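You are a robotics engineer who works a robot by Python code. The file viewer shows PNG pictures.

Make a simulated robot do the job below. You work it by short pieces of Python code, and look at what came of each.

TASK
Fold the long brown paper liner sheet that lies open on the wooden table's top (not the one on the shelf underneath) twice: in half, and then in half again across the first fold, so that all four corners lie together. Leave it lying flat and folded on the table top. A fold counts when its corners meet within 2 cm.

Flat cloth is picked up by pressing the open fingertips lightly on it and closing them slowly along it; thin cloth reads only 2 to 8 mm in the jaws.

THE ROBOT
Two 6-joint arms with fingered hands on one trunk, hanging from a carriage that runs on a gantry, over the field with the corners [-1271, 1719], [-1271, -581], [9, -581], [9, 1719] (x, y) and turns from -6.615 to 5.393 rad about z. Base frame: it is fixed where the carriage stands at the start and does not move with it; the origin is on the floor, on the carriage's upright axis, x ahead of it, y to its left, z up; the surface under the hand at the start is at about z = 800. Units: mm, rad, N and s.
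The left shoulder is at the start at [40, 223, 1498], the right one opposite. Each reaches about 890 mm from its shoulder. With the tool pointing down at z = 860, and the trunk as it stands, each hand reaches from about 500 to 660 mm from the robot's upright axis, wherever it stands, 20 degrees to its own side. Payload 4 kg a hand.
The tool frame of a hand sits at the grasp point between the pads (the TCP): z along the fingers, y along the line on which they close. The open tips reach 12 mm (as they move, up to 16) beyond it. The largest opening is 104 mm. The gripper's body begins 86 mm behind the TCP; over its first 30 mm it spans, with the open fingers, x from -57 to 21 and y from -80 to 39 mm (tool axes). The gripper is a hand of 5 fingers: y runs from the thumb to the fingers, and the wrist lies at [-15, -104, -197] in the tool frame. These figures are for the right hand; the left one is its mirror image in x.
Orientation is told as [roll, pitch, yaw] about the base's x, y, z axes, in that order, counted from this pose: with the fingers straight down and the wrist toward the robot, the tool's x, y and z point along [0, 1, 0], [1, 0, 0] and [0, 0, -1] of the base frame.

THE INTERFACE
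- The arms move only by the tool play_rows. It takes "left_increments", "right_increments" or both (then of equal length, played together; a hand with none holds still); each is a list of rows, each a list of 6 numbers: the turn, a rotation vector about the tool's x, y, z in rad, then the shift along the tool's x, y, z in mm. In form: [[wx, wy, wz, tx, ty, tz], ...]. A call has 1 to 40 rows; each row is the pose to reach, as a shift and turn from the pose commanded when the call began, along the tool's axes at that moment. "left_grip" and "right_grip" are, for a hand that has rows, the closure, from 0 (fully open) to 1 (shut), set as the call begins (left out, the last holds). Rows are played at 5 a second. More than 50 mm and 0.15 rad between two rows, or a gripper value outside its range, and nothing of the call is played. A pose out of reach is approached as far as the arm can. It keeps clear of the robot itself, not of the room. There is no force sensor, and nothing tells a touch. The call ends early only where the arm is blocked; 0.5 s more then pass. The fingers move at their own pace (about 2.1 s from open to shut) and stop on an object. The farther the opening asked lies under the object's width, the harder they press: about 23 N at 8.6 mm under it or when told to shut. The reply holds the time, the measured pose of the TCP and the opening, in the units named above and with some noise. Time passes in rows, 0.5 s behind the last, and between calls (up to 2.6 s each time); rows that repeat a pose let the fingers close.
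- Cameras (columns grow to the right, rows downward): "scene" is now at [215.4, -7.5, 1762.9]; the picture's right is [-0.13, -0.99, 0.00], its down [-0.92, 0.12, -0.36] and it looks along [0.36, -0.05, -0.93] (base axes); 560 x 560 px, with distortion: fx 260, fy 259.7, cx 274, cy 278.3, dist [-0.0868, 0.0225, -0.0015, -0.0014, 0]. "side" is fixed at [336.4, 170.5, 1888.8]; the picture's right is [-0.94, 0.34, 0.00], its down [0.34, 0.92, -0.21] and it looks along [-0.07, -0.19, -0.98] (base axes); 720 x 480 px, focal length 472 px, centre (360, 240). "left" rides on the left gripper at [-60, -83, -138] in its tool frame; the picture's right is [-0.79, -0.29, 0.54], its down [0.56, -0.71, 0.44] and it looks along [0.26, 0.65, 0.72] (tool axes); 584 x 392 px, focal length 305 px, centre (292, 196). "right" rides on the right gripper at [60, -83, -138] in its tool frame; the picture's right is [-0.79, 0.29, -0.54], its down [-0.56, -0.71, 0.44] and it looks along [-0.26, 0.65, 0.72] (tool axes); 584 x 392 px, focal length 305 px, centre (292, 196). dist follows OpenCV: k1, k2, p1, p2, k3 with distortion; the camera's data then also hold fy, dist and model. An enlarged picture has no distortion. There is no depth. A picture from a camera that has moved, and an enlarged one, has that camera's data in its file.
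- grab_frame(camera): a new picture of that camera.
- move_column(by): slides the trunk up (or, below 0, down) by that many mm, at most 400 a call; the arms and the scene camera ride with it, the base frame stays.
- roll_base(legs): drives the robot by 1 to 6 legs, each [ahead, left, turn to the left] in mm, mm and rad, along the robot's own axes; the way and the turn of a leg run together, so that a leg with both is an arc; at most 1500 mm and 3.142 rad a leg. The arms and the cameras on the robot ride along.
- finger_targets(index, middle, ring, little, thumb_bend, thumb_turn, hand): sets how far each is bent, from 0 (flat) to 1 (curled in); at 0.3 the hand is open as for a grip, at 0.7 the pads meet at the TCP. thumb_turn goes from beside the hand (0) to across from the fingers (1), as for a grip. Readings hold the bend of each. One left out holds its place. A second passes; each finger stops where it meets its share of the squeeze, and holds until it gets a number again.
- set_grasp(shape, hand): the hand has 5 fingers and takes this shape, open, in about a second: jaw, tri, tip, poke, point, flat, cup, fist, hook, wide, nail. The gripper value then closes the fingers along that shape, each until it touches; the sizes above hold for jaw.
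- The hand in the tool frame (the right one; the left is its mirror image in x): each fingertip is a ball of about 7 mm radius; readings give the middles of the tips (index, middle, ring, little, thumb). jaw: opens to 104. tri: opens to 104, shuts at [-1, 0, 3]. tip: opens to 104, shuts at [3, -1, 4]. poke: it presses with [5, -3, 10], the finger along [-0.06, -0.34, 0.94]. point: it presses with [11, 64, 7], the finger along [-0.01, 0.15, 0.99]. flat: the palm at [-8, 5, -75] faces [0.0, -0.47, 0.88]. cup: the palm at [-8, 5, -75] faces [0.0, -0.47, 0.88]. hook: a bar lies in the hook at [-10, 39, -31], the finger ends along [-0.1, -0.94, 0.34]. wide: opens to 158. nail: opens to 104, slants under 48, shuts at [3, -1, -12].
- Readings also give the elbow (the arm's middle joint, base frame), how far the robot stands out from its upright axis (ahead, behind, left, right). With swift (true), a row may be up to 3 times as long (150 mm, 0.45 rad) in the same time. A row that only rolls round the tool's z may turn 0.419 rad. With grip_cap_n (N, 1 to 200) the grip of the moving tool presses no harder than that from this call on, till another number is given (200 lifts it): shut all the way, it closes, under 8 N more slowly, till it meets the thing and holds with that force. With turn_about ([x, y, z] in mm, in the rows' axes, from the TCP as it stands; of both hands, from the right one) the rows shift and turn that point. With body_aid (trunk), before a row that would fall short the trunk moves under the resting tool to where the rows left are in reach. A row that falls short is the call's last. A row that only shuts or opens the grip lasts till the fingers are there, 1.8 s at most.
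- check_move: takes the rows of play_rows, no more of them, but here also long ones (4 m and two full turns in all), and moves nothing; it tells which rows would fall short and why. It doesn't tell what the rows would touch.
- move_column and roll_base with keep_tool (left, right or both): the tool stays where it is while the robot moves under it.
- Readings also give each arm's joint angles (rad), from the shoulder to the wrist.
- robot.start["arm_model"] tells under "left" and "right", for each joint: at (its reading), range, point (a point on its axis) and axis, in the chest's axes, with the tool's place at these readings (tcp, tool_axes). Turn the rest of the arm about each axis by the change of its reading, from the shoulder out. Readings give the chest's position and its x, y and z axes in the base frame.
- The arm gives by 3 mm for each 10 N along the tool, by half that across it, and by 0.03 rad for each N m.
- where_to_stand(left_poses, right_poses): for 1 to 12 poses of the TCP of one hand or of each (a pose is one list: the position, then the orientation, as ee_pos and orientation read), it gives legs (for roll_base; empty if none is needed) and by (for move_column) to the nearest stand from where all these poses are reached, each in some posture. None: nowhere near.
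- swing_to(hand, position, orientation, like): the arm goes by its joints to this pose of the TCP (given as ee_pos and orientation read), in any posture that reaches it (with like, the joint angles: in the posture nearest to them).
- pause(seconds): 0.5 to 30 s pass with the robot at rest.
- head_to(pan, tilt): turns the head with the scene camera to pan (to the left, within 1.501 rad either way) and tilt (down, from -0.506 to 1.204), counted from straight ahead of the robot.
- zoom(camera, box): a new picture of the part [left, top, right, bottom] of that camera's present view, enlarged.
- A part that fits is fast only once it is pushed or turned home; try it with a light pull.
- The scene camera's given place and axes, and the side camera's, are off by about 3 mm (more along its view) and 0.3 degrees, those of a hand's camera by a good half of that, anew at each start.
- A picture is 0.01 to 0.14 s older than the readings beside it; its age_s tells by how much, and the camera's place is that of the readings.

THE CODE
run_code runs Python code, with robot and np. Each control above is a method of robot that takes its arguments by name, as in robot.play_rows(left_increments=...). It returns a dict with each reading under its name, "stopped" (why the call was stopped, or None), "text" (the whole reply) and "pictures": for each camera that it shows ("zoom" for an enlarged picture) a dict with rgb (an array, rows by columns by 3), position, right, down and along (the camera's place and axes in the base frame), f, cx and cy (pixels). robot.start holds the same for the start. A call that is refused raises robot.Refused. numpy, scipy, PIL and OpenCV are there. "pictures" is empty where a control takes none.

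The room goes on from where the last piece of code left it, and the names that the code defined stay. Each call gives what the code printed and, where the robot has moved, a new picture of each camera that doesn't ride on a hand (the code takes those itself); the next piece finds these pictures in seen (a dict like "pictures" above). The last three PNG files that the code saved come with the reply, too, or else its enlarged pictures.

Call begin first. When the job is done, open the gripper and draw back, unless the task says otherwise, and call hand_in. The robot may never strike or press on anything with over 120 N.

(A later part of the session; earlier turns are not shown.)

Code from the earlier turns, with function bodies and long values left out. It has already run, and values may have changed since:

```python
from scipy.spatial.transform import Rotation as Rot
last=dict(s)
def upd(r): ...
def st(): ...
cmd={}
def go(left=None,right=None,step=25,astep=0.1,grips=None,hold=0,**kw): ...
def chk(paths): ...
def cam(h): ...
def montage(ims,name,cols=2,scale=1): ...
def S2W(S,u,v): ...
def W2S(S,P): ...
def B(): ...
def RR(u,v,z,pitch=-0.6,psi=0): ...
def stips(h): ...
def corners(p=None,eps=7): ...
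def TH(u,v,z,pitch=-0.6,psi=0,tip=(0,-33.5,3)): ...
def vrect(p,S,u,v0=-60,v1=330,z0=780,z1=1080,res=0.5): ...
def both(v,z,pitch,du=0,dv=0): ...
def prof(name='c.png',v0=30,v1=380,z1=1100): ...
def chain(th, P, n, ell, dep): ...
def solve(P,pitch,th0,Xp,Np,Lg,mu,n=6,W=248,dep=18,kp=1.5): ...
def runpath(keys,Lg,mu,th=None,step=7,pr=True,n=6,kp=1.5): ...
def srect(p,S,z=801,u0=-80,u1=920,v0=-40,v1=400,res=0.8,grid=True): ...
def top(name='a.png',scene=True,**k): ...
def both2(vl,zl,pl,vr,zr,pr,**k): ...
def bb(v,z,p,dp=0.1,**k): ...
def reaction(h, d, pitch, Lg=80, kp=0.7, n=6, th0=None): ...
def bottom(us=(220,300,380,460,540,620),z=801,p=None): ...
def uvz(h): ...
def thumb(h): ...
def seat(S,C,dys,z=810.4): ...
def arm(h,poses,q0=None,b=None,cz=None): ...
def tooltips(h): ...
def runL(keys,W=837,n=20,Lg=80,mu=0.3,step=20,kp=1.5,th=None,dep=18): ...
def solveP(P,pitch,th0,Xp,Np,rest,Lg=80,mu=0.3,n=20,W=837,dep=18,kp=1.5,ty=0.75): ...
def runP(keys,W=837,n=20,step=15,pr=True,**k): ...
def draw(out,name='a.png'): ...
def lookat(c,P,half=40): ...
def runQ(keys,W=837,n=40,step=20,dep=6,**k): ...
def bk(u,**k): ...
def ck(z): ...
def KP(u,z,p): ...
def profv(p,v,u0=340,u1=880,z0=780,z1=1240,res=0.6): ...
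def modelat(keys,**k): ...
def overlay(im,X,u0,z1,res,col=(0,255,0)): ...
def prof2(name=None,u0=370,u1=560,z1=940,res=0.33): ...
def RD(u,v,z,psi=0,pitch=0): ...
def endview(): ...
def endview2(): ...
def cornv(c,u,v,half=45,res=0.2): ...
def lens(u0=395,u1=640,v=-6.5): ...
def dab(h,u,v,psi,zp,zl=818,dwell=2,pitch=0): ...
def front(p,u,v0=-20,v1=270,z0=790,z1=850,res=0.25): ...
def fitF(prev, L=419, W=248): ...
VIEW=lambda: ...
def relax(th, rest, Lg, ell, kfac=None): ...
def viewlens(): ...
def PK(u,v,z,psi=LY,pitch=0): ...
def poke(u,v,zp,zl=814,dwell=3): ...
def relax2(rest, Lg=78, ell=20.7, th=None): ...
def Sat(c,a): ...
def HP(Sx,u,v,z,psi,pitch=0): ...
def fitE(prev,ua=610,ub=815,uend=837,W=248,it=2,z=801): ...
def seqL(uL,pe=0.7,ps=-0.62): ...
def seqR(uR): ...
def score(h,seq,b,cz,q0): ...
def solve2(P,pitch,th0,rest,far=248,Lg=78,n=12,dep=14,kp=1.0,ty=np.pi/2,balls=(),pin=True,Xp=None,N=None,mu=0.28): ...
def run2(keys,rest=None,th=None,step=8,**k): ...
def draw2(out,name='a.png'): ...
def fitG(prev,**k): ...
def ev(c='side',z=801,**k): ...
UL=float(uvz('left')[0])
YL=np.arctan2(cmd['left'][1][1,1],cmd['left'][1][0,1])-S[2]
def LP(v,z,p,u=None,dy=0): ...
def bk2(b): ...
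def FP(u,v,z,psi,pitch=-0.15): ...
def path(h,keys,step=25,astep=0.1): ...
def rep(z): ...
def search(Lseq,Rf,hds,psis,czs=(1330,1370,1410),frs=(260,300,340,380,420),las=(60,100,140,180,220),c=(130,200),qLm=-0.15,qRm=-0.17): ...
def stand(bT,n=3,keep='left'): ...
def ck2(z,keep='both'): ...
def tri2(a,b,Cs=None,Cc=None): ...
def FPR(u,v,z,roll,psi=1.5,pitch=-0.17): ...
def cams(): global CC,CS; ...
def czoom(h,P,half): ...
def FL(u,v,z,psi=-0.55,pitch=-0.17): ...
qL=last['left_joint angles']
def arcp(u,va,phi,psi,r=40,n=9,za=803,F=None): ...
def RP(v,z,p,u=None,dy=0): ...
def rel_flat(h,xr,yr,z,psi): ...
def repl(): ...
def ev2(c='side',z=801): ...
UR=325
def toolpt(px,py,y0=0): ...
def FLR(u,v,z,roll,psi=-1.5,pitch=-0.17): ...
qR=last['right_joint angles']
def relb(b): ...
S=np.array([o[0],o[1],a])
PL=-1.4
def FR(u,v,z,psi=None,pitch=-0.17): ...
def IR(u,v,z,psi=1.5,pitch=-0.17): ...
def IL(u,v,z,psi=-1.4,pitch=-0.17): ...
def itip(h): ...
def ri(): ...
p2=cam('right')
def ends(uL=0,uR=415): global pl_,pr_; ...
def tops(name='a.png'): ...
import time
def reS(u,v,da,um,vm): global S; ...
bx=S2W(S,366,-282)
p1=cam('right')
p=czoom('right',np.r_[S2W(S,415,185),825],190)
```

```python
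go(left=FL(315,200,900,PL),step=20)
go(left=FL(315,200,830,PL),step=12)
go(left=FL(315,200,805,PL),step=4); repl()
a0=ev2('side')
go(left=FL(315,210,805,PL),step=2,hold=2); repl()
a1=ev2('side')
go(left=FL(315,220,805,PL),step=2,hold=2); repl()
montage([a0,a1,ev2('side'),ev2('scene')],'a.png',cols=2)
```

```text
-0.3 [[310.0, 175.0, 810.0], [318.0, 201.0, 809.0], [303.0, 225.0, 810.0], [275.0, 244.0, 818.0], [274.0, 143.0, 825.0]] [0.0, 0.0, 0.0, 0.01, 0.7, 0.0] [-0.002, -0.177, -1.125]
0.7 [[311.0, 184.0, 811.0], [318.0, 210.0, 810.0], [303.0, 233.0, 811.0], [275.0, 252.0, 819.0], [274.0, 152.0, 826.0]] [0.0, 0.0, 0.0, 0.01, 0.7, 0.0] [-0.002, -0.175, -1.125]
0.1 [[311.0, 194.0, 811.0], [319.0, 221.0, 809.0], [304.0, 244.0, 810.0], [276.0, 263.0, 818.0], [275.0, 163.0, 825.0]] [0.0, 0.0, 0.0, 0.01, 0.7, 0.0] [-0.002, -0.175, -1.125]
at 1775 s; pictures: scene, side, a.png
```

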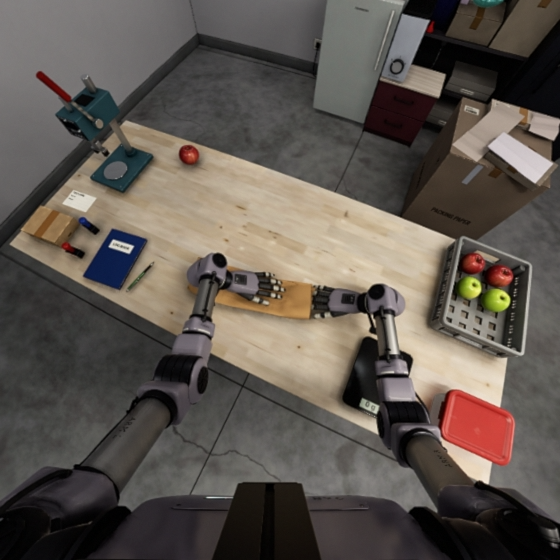

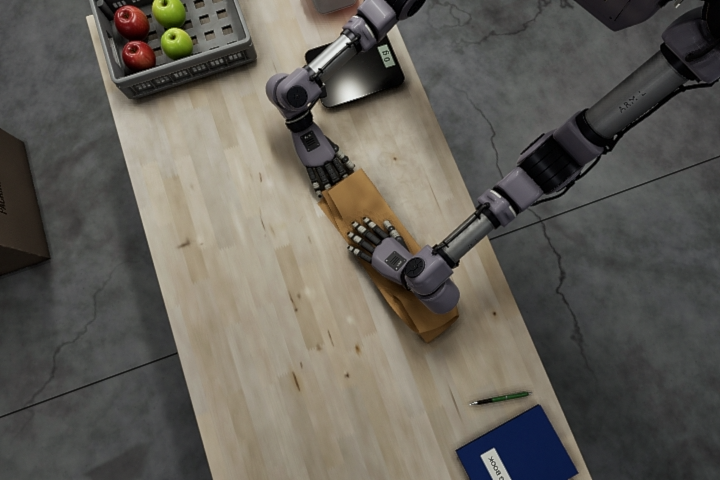

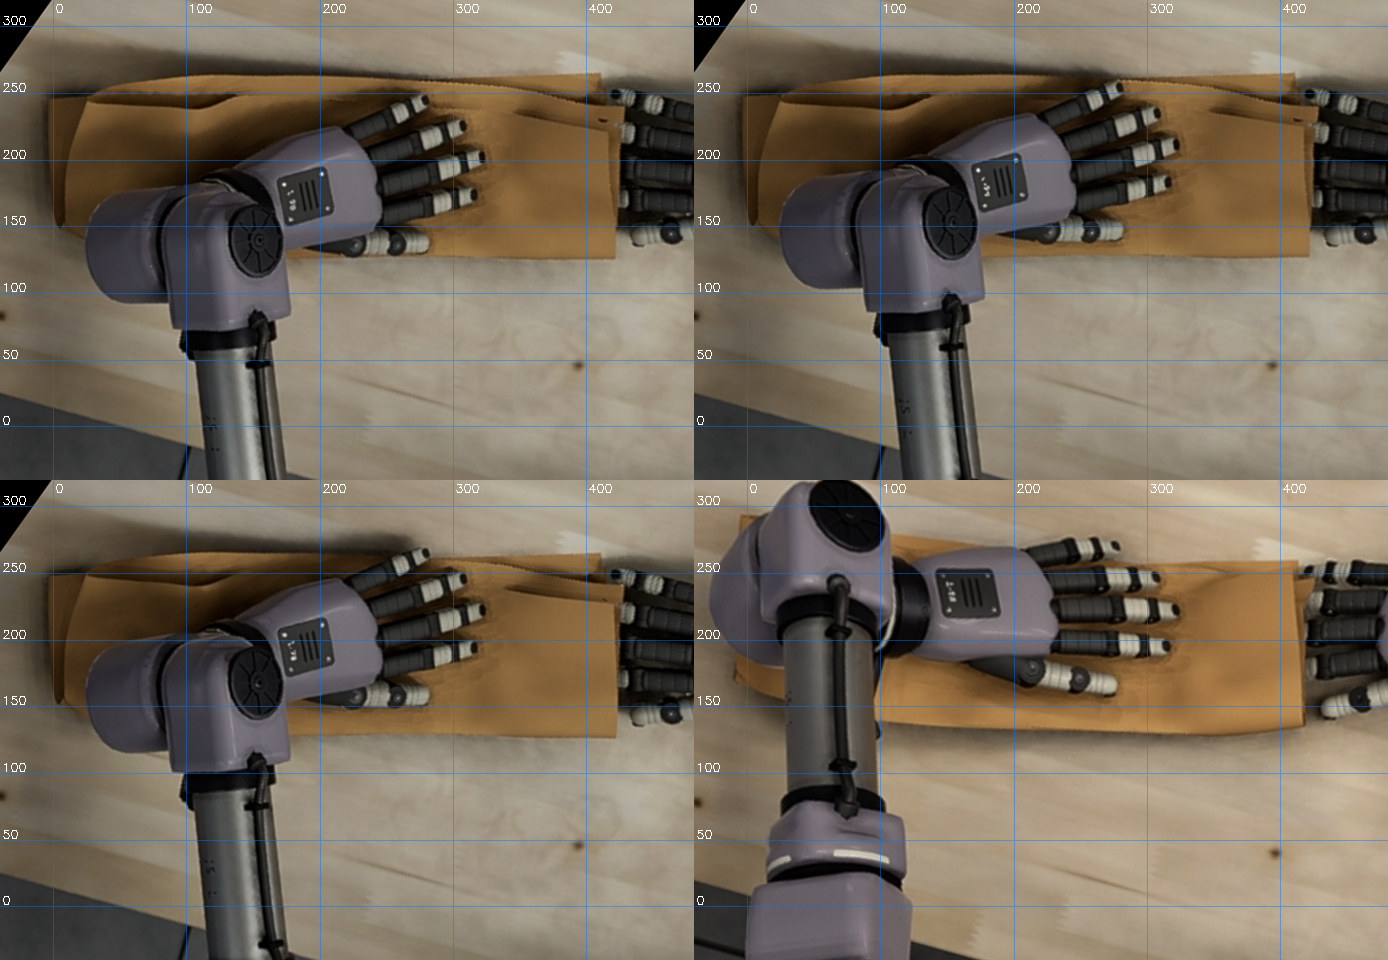

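```python
go(left=FL(315,220,835,PL),step=6)
go(left=FL(315,192,835,PL),step=10)
go(left=FL(315,192,795,PL),step=4); repl()
a0=ev2('side')
go(left=FL(315,203,795,PL),step=2,hold=2); repl()
a1=ev2('side')
go(left=FL(315,214,795,PL),step=2,hold=2); repl(); rep(0)
montage([a0,a1,ev2('side'),ev2('scene')],'a.png',cols=2)
```

```text
3.8 [[310.0, 164.0, 809.0], [318.0, 192.0, 808.0], [303.0, 214.0, 808.0], [273.0, 234.0, 814.0], [271.0, 133.0, 820.0]] [0.0, 0.0, 0.0, 0.01, 0.7, 0.0] [0.003, -0.198, -1.131]
3.1 [[311.0, 174.0, 809.0], [318.0, 202.0, 808.0], [304.0, 225.0, 808.0], [275.0, 244.0, 813.0], [272.0, 143.0, 819.0]] [0.0, 0.0, 0.0, 0.01, 0.7, 0.0] [0.006, -0.2, -1.142]
3.0 [[310.0, 186.0, 808.0], [317.0, 214.0, 808.0], [303.0, 237.0, 808.0], [274.0, 256.0, 813.0], [271.0, 155.0, 819.0]] [0.0, 0.0, 0.0, 0.01, 0.7, 0.0] [0.004, -0.196, -1.142]
0 2.6 [809. 808. 807. 815. 823.] [0.0, 0.0, 0.0, 0.0, 0.7, 0.0] [0.003, -0.183, 1.761]
at 1784 s; pictures: scene, side, a.png
```

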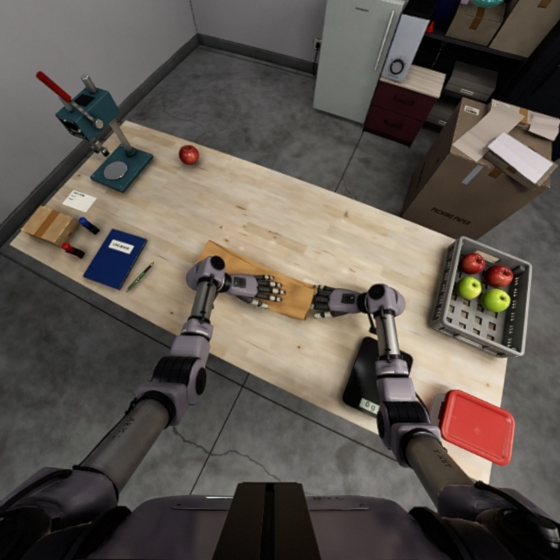

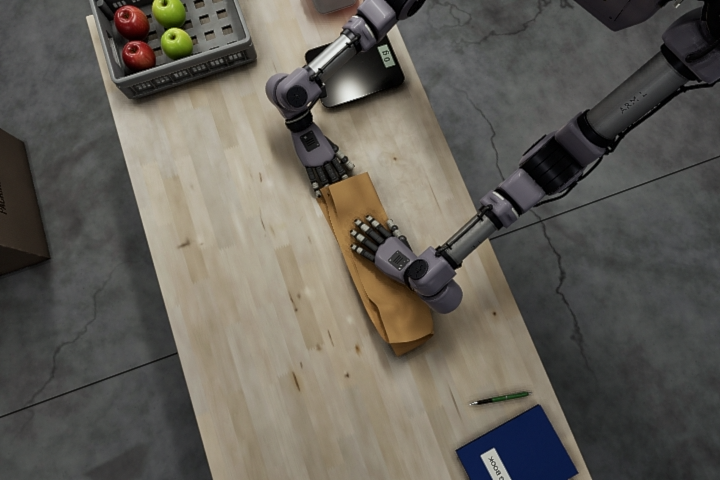

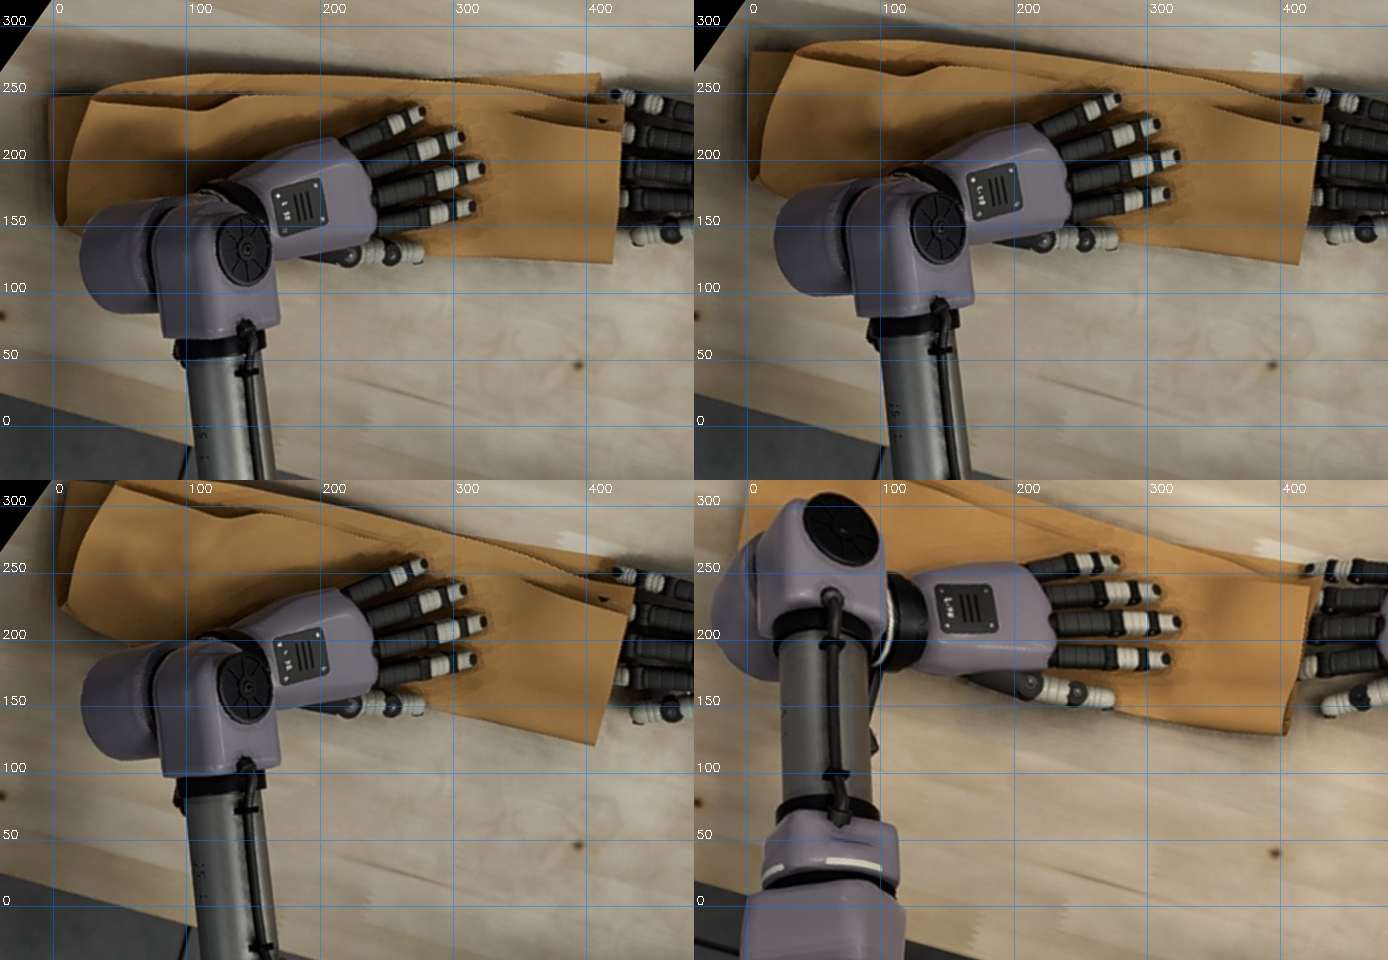

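```python
go(left=FL(315,195,795,PL),step=2,hold=2)
go(left=FL(315,195,830,PL),step=5)
go(left=FL(280,195,930,PL),step=15)
tops()
print(UL,UR,YL)
```

```text
70.8 325 -0.009999999999999998
at 1790 s; pictures: scene, side, a.png
```

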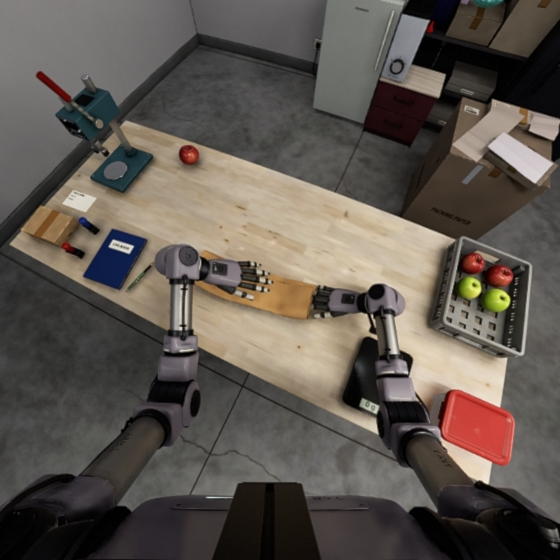

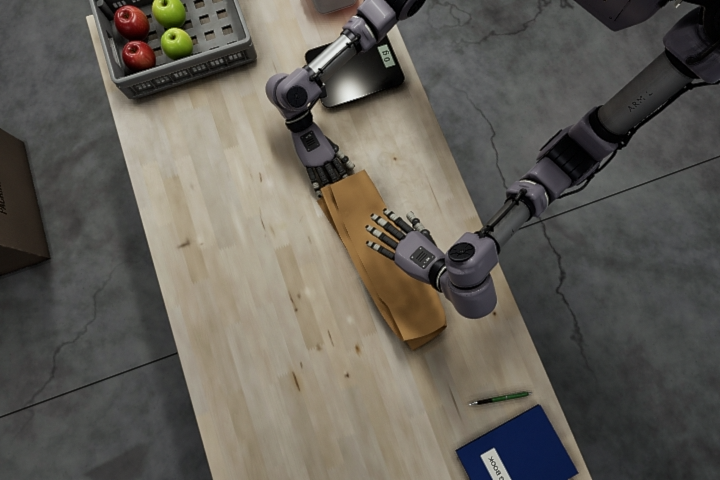

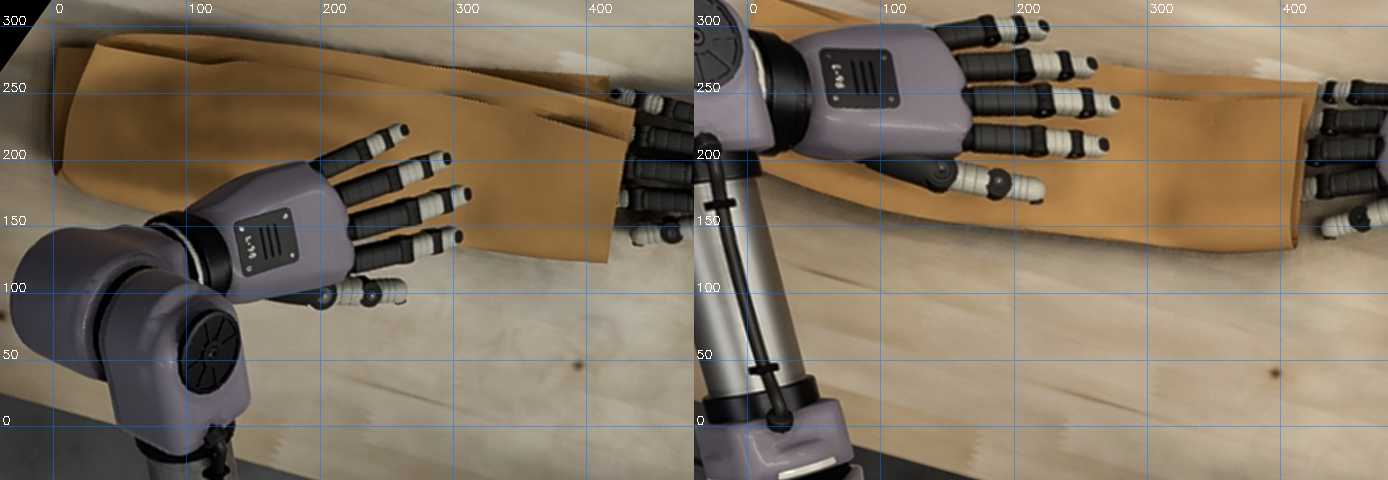

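```python
S_old=S.copy()
reS(2,284,-0.085,0,248)
print(stips('right'),last['right_orientation'],S[2]+1.5)
print(qL,qR)
PRn=last['right_orientation'][2]-S[2]
qRf=np.array(last['right_joint angles'])
res=[]
Rpose=[cmd['right'],(cmd['right'][0]+np.r_[S2W(S,60,0)-S2W(S,0,0),20],cmd['right'][1])]
t0=time.time()
for dy in (0,0.3,0.6):
    Ls=[RR(350,285,840,0.65,dy),RR(350,240,830,0.7,dy),RR(350,265,812,0.78,dy)]
    best=[]
    for hd in (0.0,0.2,0.4,0.6):
        for cz in (1340,1380,1420):
            for bu in (380,420,460,500):
                for bv in (-280,-220,-160):
                    b=np.r_[S2W(S,bu,bv),S[2]+hd]
                    if b[0]>0: continue
                    sr=score('right',Rpose,b,cz,qRf)
                    if sr[0]>0.01 or sr[3]<-0.2: continue
                    sl=score('left',Ls,b,cz,qL)
                    if sl[0]>0.01: continue
                    m=min(sl[3]+0.15,sl[1]-0.15,(sl[4]-0.55)/2,sl[2],sr[3]+0.15,sr[1]-0.15,(sr[4]-0.55)/2,sr[2])
                    best.append((round(float(m),2),hd,cz,bu,bv,np.round(sl,2).tolist(),np.round(sr,2).tolist()))
    best.sort(key=lambda t:-t[0]); print(dy,time.time()-t0); [print(x) for x in best[:4]]
```

```text
[-10.614 188.109   0.184]
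[[401.0, 173.0, 808.0], [389.0, 198.0, 807.0], [398.0, 224.0, 806.0], [424.0, 248.0, 814.0], [444.0, 148.0, 822.0]] [0.002, -0.183, 1.77] 1.6843843878249392
[-0.658, -0.138, 0.0, 2.367, 0.007, -0.716, -0.136] [0.962, -0.08, 0.0, 0.159, -0.068, -1.269, -0.089]
0 7.997340440750122
(-0.14, 0.0, 1420, 460, -220, [0.0, 0.11, 0.11, -0.29, 0.43, 1132.63, -1.28], [0.0, 0.3, 0.21, -0.19, 1.06, 1088.65, -1.32])
(-0.21, 0.0, 1420, 420, -220, [0.0, 0.0, 0.04, -0.36, 0.21, 1143.08, -1.16], [0.0, 0.3, 0.29, -0.11, 1.09, 1087.71, -1.37])
(-0.24, 0.0, 1380, 420, -220, [0.0, 0.2, 0.01, -0.39, 0.66, 1101.34, -1.45], [0.0, 0.38, 0.27, -0.13, 1.3, 1043.72, -1.48])
(-0.26, 0.2, 1420, 500, -160, [0.0, 0.2, -0.01, -0.41, 0.64, 1130.11, -1.36], [0.0, 0.42, 0.24, -0.16, 1.43, 1075.04, -1.28])
0.3 16.52550983428955
(-0.13, 0.0, 1420, 460, -220, [0.0, 0.16, 0.12, -0.28, 0.59, 1126.18, -1.34], [0.0, 0.3, 0.21, -0.19, 1.06, 1088.65, -1.32])
(-0.19, 0.0, 1340, 420, -280, [0.0, 0.07, 0.06, -0.34, 0.36, 1089.47, -1.38], [0.0, 0.35, 0.28, -0.12, 1.21, 1021.52, -1.53])
(-0.19, 0.0, 1420, 420, -220, [0.0, 0.12, 0.06, -0.34, 0.47, 1135.73, -1.28], [0.0, 0.3, 0.29, -0.11, 1.09, 1087.71, -1.37])
(-0.22, 0.0, 1380, 420, -220, [0.0, 0.24, 0.03, -0.37, 0.77, 1094.92, -1.49], [0.0, 0.38, 0.27, -0.13, 1.3, 1043.72, -1.48])
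0.6 24.19804573059082
(-0.12, 0.0, 1380, 460, -280, [0.0, 0.05, 0.16, -0.24, 0.31, 1112.12, -1.27], [0.0, 0.26, 0.22, -0.18, 0.97, 1067.66, -1.36])
(-0.12, 0.0, 1420, 460, -220, [0.0, 0.22, 0.14, -0.27, 0.74, 1119.1, -1.39], [0.0, 0.3, 0.21, -0.19, 1.06, 1088.65, -1.32])
(-0.18, 0.0, 1340, 420, -280, [0.0, 0.17, 0.07, -0.33, 0.62, 1079.24, -1.48], [0.0, 0.35, 0.28, -0.12, 1.21, 1021.52, -1.53])
(-0.19, 0.0, 1420, 420, -220, [0.0, 0.2, 0.07, -0.34, 0.66, 1128.05, -1.35], [0.0, 0.3, 0.29, -0.11, 1.09, 1087.71, -1.37])
at 1790 s; pictures: none, as the robot has not moved
```

```python
t0=time.time()
for dy in (0,0.3):
    Ls=[RR(345,285,840,0.65,dy),RR(345,240,830,0.7,dy),RR(345,265,812,0.78,dy)]
    best=[]
    for hd in (-0.2,-0.4,-0.6,-0.8):
        for cz in (1300,1340,1380,1420):
            for fr in (380,430,480,530):
                for la in (-40,-10,20,50):
                    c=S2W(S,465,240); h_=S[2]+hd
                    b=np.r_[c-Rot.from_euler('z',h_).apply([fr,la,0])[:2],h_]
                    if b[0]>0: continue
                    sr=score('right',Rpose,b,cz,qRf)
                    if sr[0]>0.01 or sr[3]<-0.2: continue
                    sl=score('left',Ls,b,cz,qL)
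                    if sl[0]>0.01: continue
                    m=min(sl[3]+0.15,sl[1]-0.15,(sl[4]-0.55)/2,sl[2],sr[3]+0.15,sr[1]-0.15,(sr[4]-0.55)/2,sr[2])
                    best.append((round(float(m),2),hd,cz,fr,la,np.round(b,2).tolist(),np.round(sl,2).tolist(),np.round(sr,2).tolist()))
    best.sort(key=lambda t:-t[0]); print(dy,time.time()-t0); [print(x) for x in best[:6]]
```

```text
0 5.2417378425598145
(-0.09, -0.2, 1420, 480, 20, [-169.68, -237.51, -0.02], [0.0, 0.18, 0.17, -0.24, 0.64, 1121.02, -1.37], [0.0, 0.13, 0.2, -0.2, 0.64, 1125.39, -1.31])
(-0.13, -0.2, 1380, 530, 20, [-219.68, -236.73, -0.02], [0.0, 0.05, 0.18, -0.22, 0.3, 1108.93, -1.29], [0.0, 0.07, 0.21, -0.19, 0.47, 1117.56, -1.31])
(-0.14, -0.2, 1340, 530, -10, [-219.21, -206.73, -0.02], [0.0, 0.18, 0.11, -0.29, 0.64, 1073.04, -1.52], [0.0, 0.24, 0.24, -0.16, 0.92, 1056.01, -1.56])
(-0.14, -0.2, 1420, 480, -10, [-169.21, -207.51, -0.02], [0.0, 0.17, 0.11, -0.29, 0.59, 1126.97, -1.34], [0.0, 0.15, 0.25, -0.15, 0.7, 1123.61, -1.36])
(-0.15, -0.4, 1340, 530, 20, [-211.44, -131.15, -0.22], [0.0, 0.3, 0.14, -0.26, 0.95, 1050.61, -1.65], [0.0, 0.01, 0.2, -0.2, 0.25, 1116.68, -1.49])
(-0.16, -0.2, 1300, 530, -10, [-219.21, -206.73, -0.02], [0.0, 0.26, 0.09, -0.31, 0.84, 1035.24, -1.68], [0.0, 0.31, 0.22, -0.18, 1.13, 1008.6, -1.69])
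0.3 11.280638217926025
(-0.07, -0.2, 1420, 480, 20, [-169.68, -237.51, -0.02], [0.0, 0.23, 0.18, -0.22, 0.76, 1114.58, -1.41], [0.0, 0.13, 0.2, -0.2, 0.64, 1125.39, -1.31])
(-0.08, -0.2, 1380, 530, 20, [-219.68, -236.73, -0.02], [0.0, 0.14, 0.19, -0.21, 0.56, 1100.27, -1.4], [0.0, 0.07, 0.21, -0.19, 0.47, 1117.56, -1.31])
(-0.11, -0.2, 1380, 530, -10, [-219.21, -206.73, -0.02], [0.0, 0.13, 0.14, -0.26, 0.51, 1105.78, -1.37], [0.0, 0.1, 0.25, -0.15, 0.56, 1115.76, -1.38])
(-0.13, -0.2, 1340, 530, -10, [-219.21, -206.73, -0.02], [0.0, 0.23, 0.12, -0.28, 0.78, 1064.87, -1.56], [0.0, 0.24, 0.24, -0.16, 0.92, 1056.01, -1.56])
(-0.13, -0.2, 1420, 480, -10, [-169.21, -207.51, -0.02], [0.0, 0.22, 0.13, -0.28, 0.73, 1120.19, -1.39], [0.0, 0.15, 0.25, -0.15, 0.7, 1123.61, -1.36])
(-0.15, -0.2, 1300, 530, -10, [-219.21, -206.73, -0.02], [0.0, 0.29, 0.1, -0.3, 0.94, 1027.63, -1.7], [0.0, 0.31, 0.22, -0.18, 1.13, 1008.6, -1.69])
at 1790 s; pictures: none, as the robot has not moved
```

```python
PR=1.586
go(left=FL(150,175,900,PL),step=20)
go(left=FL(150,175,830,PL),step=12)
go(left=FL(150,175,802,PL),step=4); repl()
go(right=FR(389,198,816),step=4)
go(right=FR(385,208,816),step=3)
go(right=FR(360,208,815),step=3)
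p1=cam('right'); a1=ev2('side')
go(right=FR(338,208,814),step=3)
p2=cam('right')
montage([p1,p2,cam('left')],'b.png',cols=3)
montage([a1,ev2('side'),ev2('scene')],'a.png',cols=2)
print(stips('right'))
```

```text
Traceback (most recent call last):
  File "code268", line 4, in <module>
    go(left=FL(150,175,802,PL),step=4); repl()
    ~~^^^^^^^^^^^^^^^^^^^^^^^^^^^^^^^^
  File "code7", line 39, in go
    return play({h:interp(cmd[h],t,n)+[t]*hold for h,t in T.items()},grips,**kw)
  File "code9", line 12, in play
    if bad: raise RuntimeError('would fall short: %s'%bad)
            ^^^^^^^^^^^^^^^^^^^^^^^^^^^^^^^^^^^^^^^^^^^^^^
RuntimeError: would fall short: [('left hand would fall short', 'row 5, 6, 7 (row 5: the arm is stretched; short by 4.0 mm and 0.0 rad; the last pose is in reach with the trunk moved by -100.0 mm; with body_aid the robot looks for a place from which the rows are in reach)')]
at 1794 s; pictures: scene, side
```

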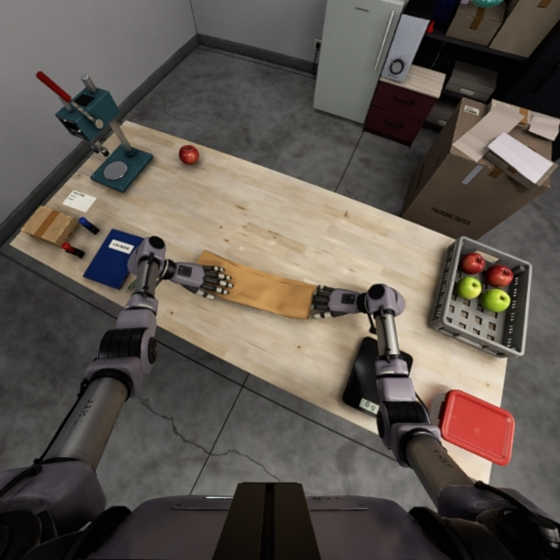

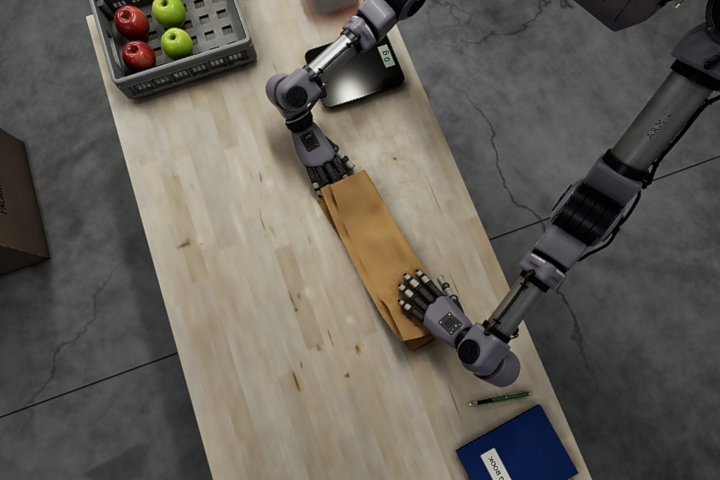

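```python
st(); print(W2S(S,np.array(B())[:2]))
go(left=FL(170,175,900,PL),step=15)
bx=S2W(S,305,-268)
stand((bx[0],bx[1],S[2]+0.2),n=1,keep='both')
st(); print(stips('right'))
print(chk({'left':path('left',[FL(150,175,830,PL),FL(150,175,800,PL),FL(260,175,800,PL)])}))
print(chk({'right':path('right',[FR(385,208,816),FR(335,208,800)])}))
```

```text
left [144.2, 161.6, 793.8] [-0.003, -0.173, -1.211] w 36.9 q [0.623, 0.187, 0.0, 0.675, 0.948, -1.559, -1.913]
right [265.9, -259.9, 765.1] [0.002, -0.183, 1.77] w 37.4 q [0.15, 0.147, 0.0, 1.323, 0.977, -1.36, -1.504]
base [-211.4, -269.3, 0.436] chest [-210.3, -269.5, 1378.6] t 1794.1
(np.float64(412.8433568327119), np.float64(-281.2445545985421))
[-217.1, -160.8, 0.39] [ 74.8 149.3 863.8] [491.8 190.7 767.1] None
left [149.8, 141.9, 863.8] [-0.003, -0.172, -1.212] w 36.9 q [0.26, 0.028, 0.0, 1.511, 0.859, -1.733, -1.442]
right [267.0, -260.4, 767.1] [-0.003, -0.189, 1.772] w 37.4 q [0.133, 0.34, 0.0, 1.278, 1.183, -1.407, -1.621]
base [-217.1, -160.8, 0.39] chest [-220.2, -159.4, 1377.7] t 1801.6
[[403.0, 174.0, 810.0], [391.0, 199.0, 808.0], [400.0, 224.0, 810.0], [424.0, 248.0, 817.0], [445.0, 149.0, 824.0]]
[]
[]
at 1802 s; pictures: scene, side
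```

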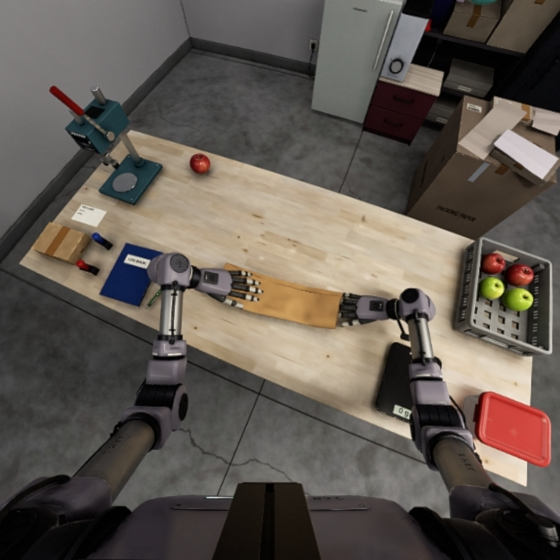

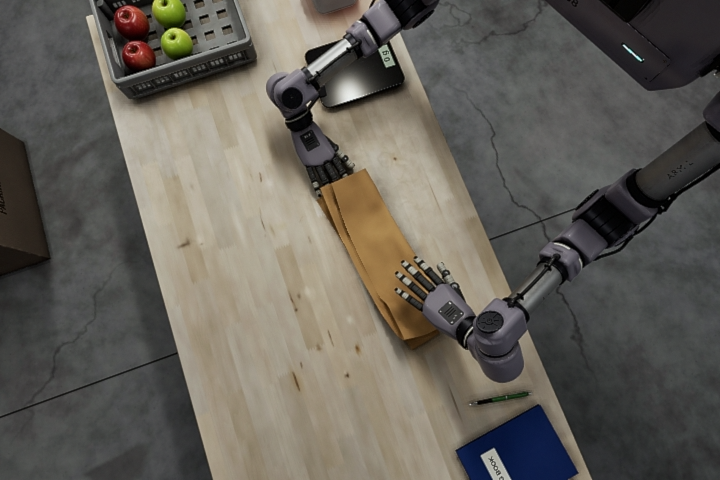

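```python
go(left=FL(160,175,830,PL),step=12)
go(left=FL(160,175,802,PL),step=4); repl()
go(right=FR(390,198,816),step=4)
go(right=FR(385,208,816),step=3)
go(right=FR(360,208,815),step=3)
p1=cam('right'); a1=ev2('side')
go(right=FR(338,208,814),step=3)
p2=cam('right')
montage([p1,p2,cam('left')],'b.png',cols=3)
montage([a1,ev2('side'),ev2('scene')],'a.png',cols=2)
print(stips('right'))
```

```text
0.1 [[155.0, 149.0, 809.0], [161.0, 176.0, 806.0], [147.0, 199.0, 808.0], [119.0, 218.0, 816.0], [117.0, 117.0, 823.0]] [0.0, 0.0, 0.0, 0.01, 0.7, 0.0] [-0.002, -0.18, -1.213]
[[348.0, 183.0, 817.0], [336.0, 207.0, 814.0], [346.0, 233.0, 819.0], [369.0, 257.0, 826.0], [390.0, 157.0, 834.0]]
at 1814 s; pictures: scene, side, b.png, a.png
```

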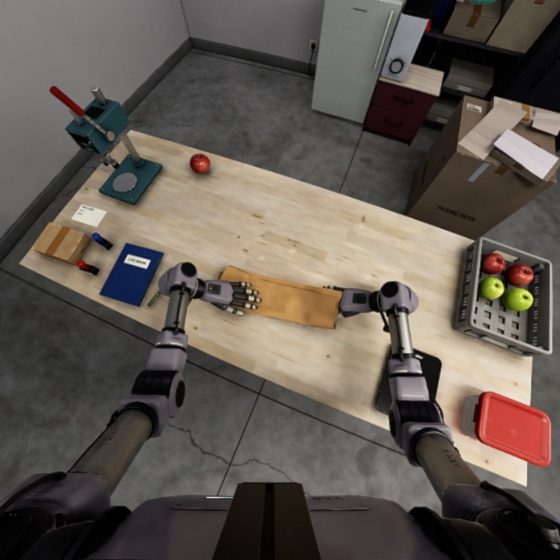

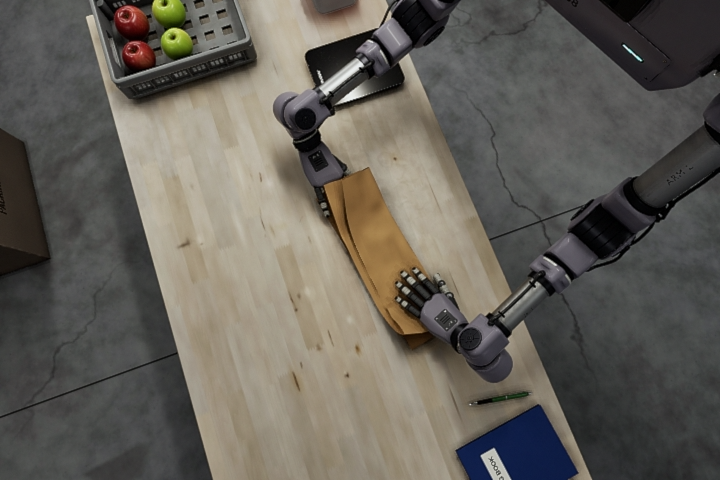

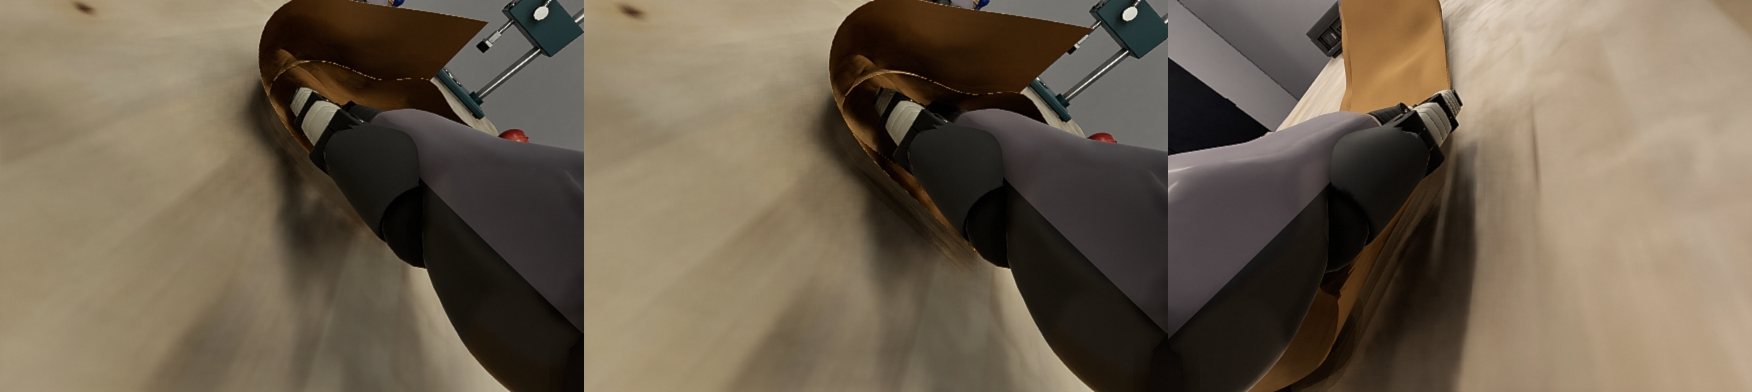

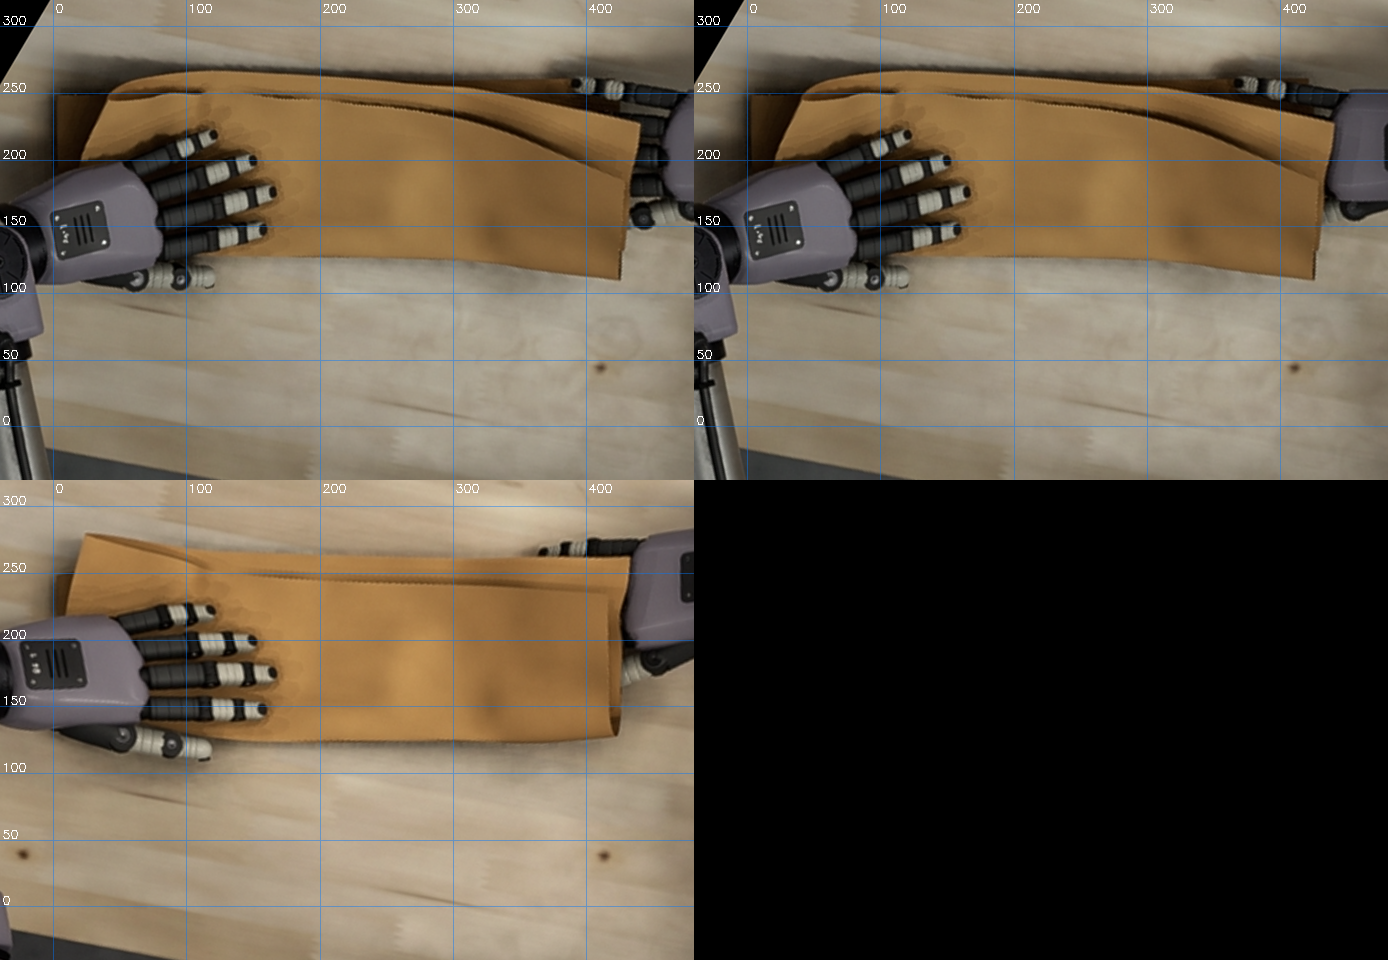

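```python
go(right=FR(330,198,818),step=3)
go(right=FR(328,198,848),step=4)
upd(robot.finger_targets(index=0.42,hand='right')); upd(robot.pause(seconds=0.5))
print(stips('right'),tooltips('right')[0],last['right_bend'])
p2=cam('right')
montage([p2,cam('left')],'b.png',cols=2,scale=1.3)
tops()
```

```text
[[384.0, 178.0, 816.0], [327.0, 197.0, 849.0], [336.0, 222.0, 854.0], [360.0, 246.0, 861.0], [381.0, 147.0, 868.0]] [10.1 44.2  4.2] [0.42, 0.0, 0.0, 0.0, 0.72, 0.0]
at 1820 s; pictures: scene, side, b.png, a.png
```

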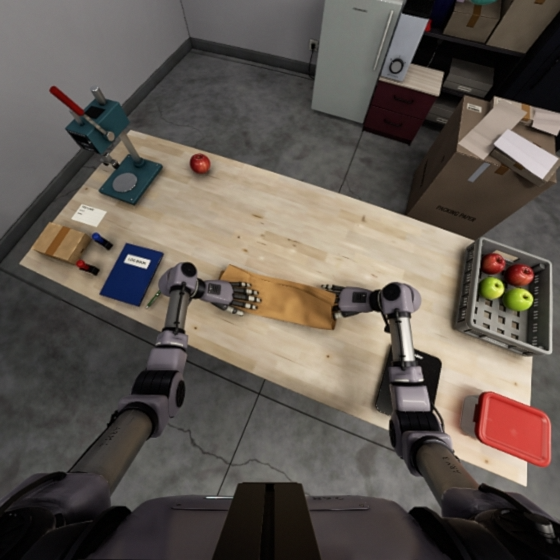

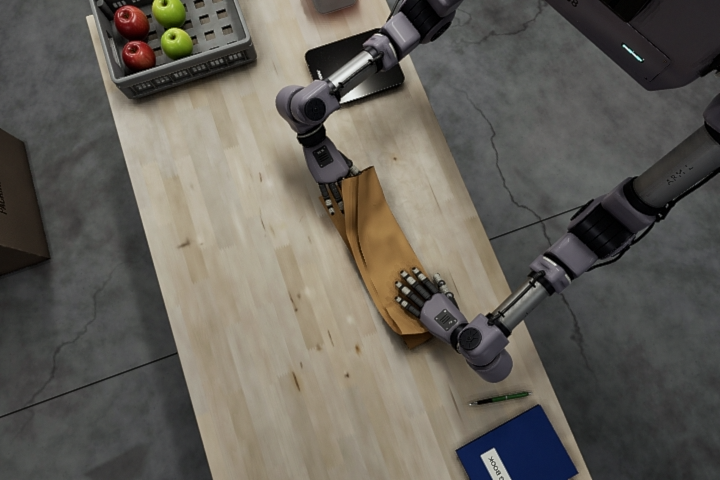

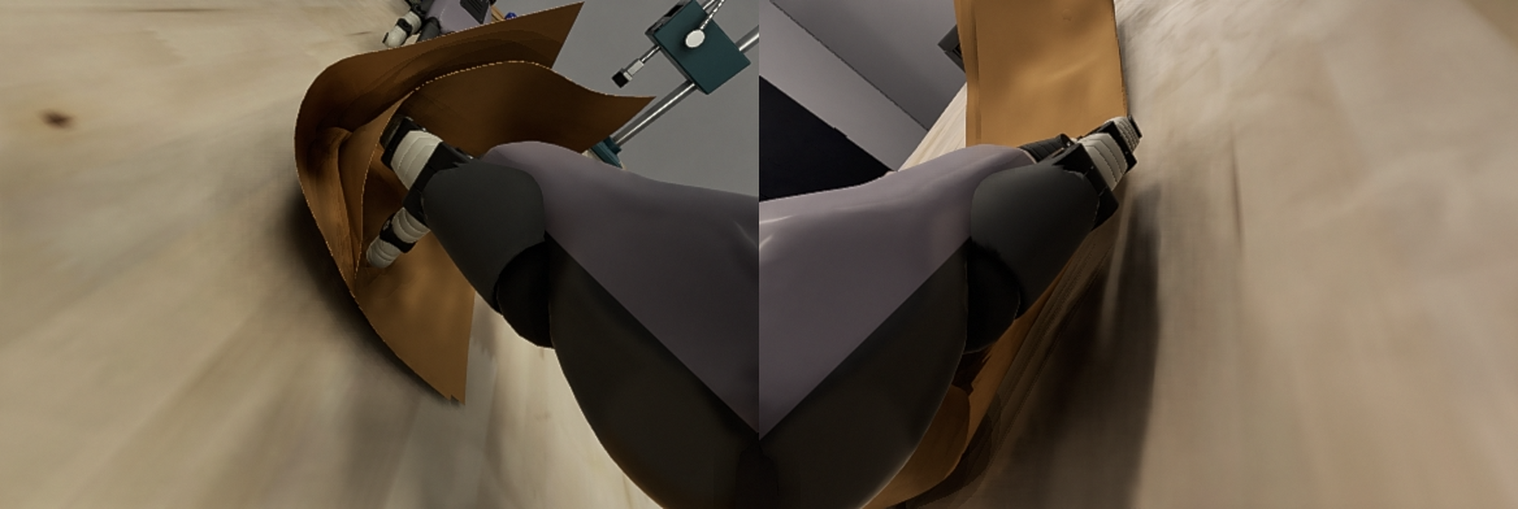

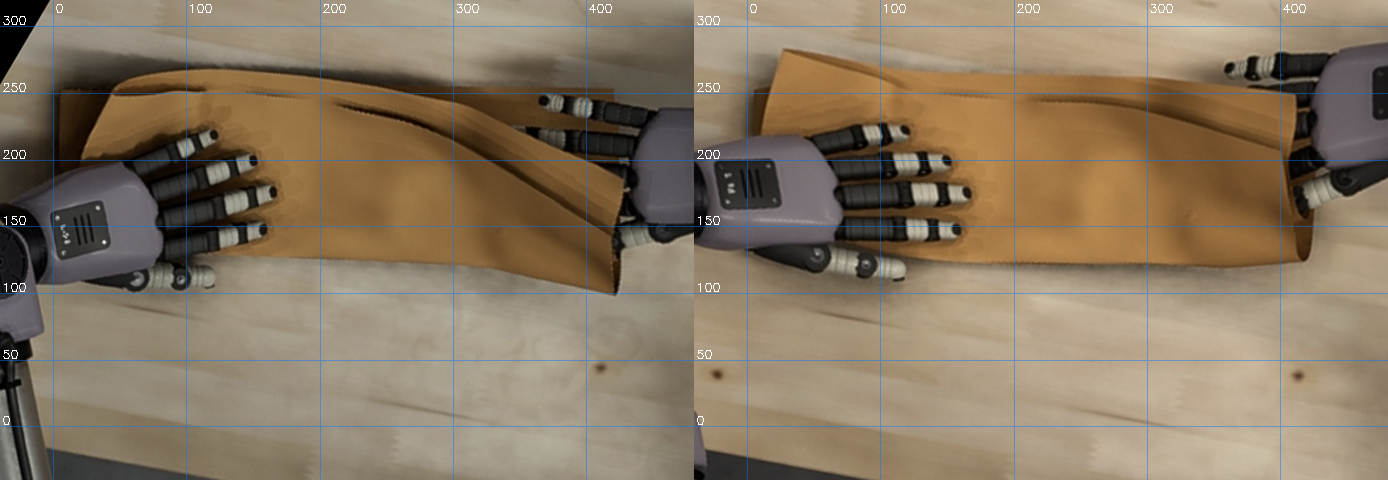

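```python
go(right=FR(328,198,834),step=3); print(stips('right'),last['right_bend'])
go(left=FL(160,175,830,PL),step=5)
go(left=FL(160,175,950,PL),step=15)
go(left=FL(60,240,960,-1.2,-0.3),step=25)
montage([cam('right'),cam('left')],'b.png',cols=2,scale=1.3)
tops()
```

```text
[[382.0, 179.0, 807.0], [326.0, 197.0, 840.0], [336.0, 222.0, 845.0], [359.0, 247.0, 852.0], [381.0, 147.0, 859.0]] [0.41, 0.0, 0.0, 0.0, 0.72, 0.0]
at 1827 s; pictures: scene, side, b.png, a.png
```

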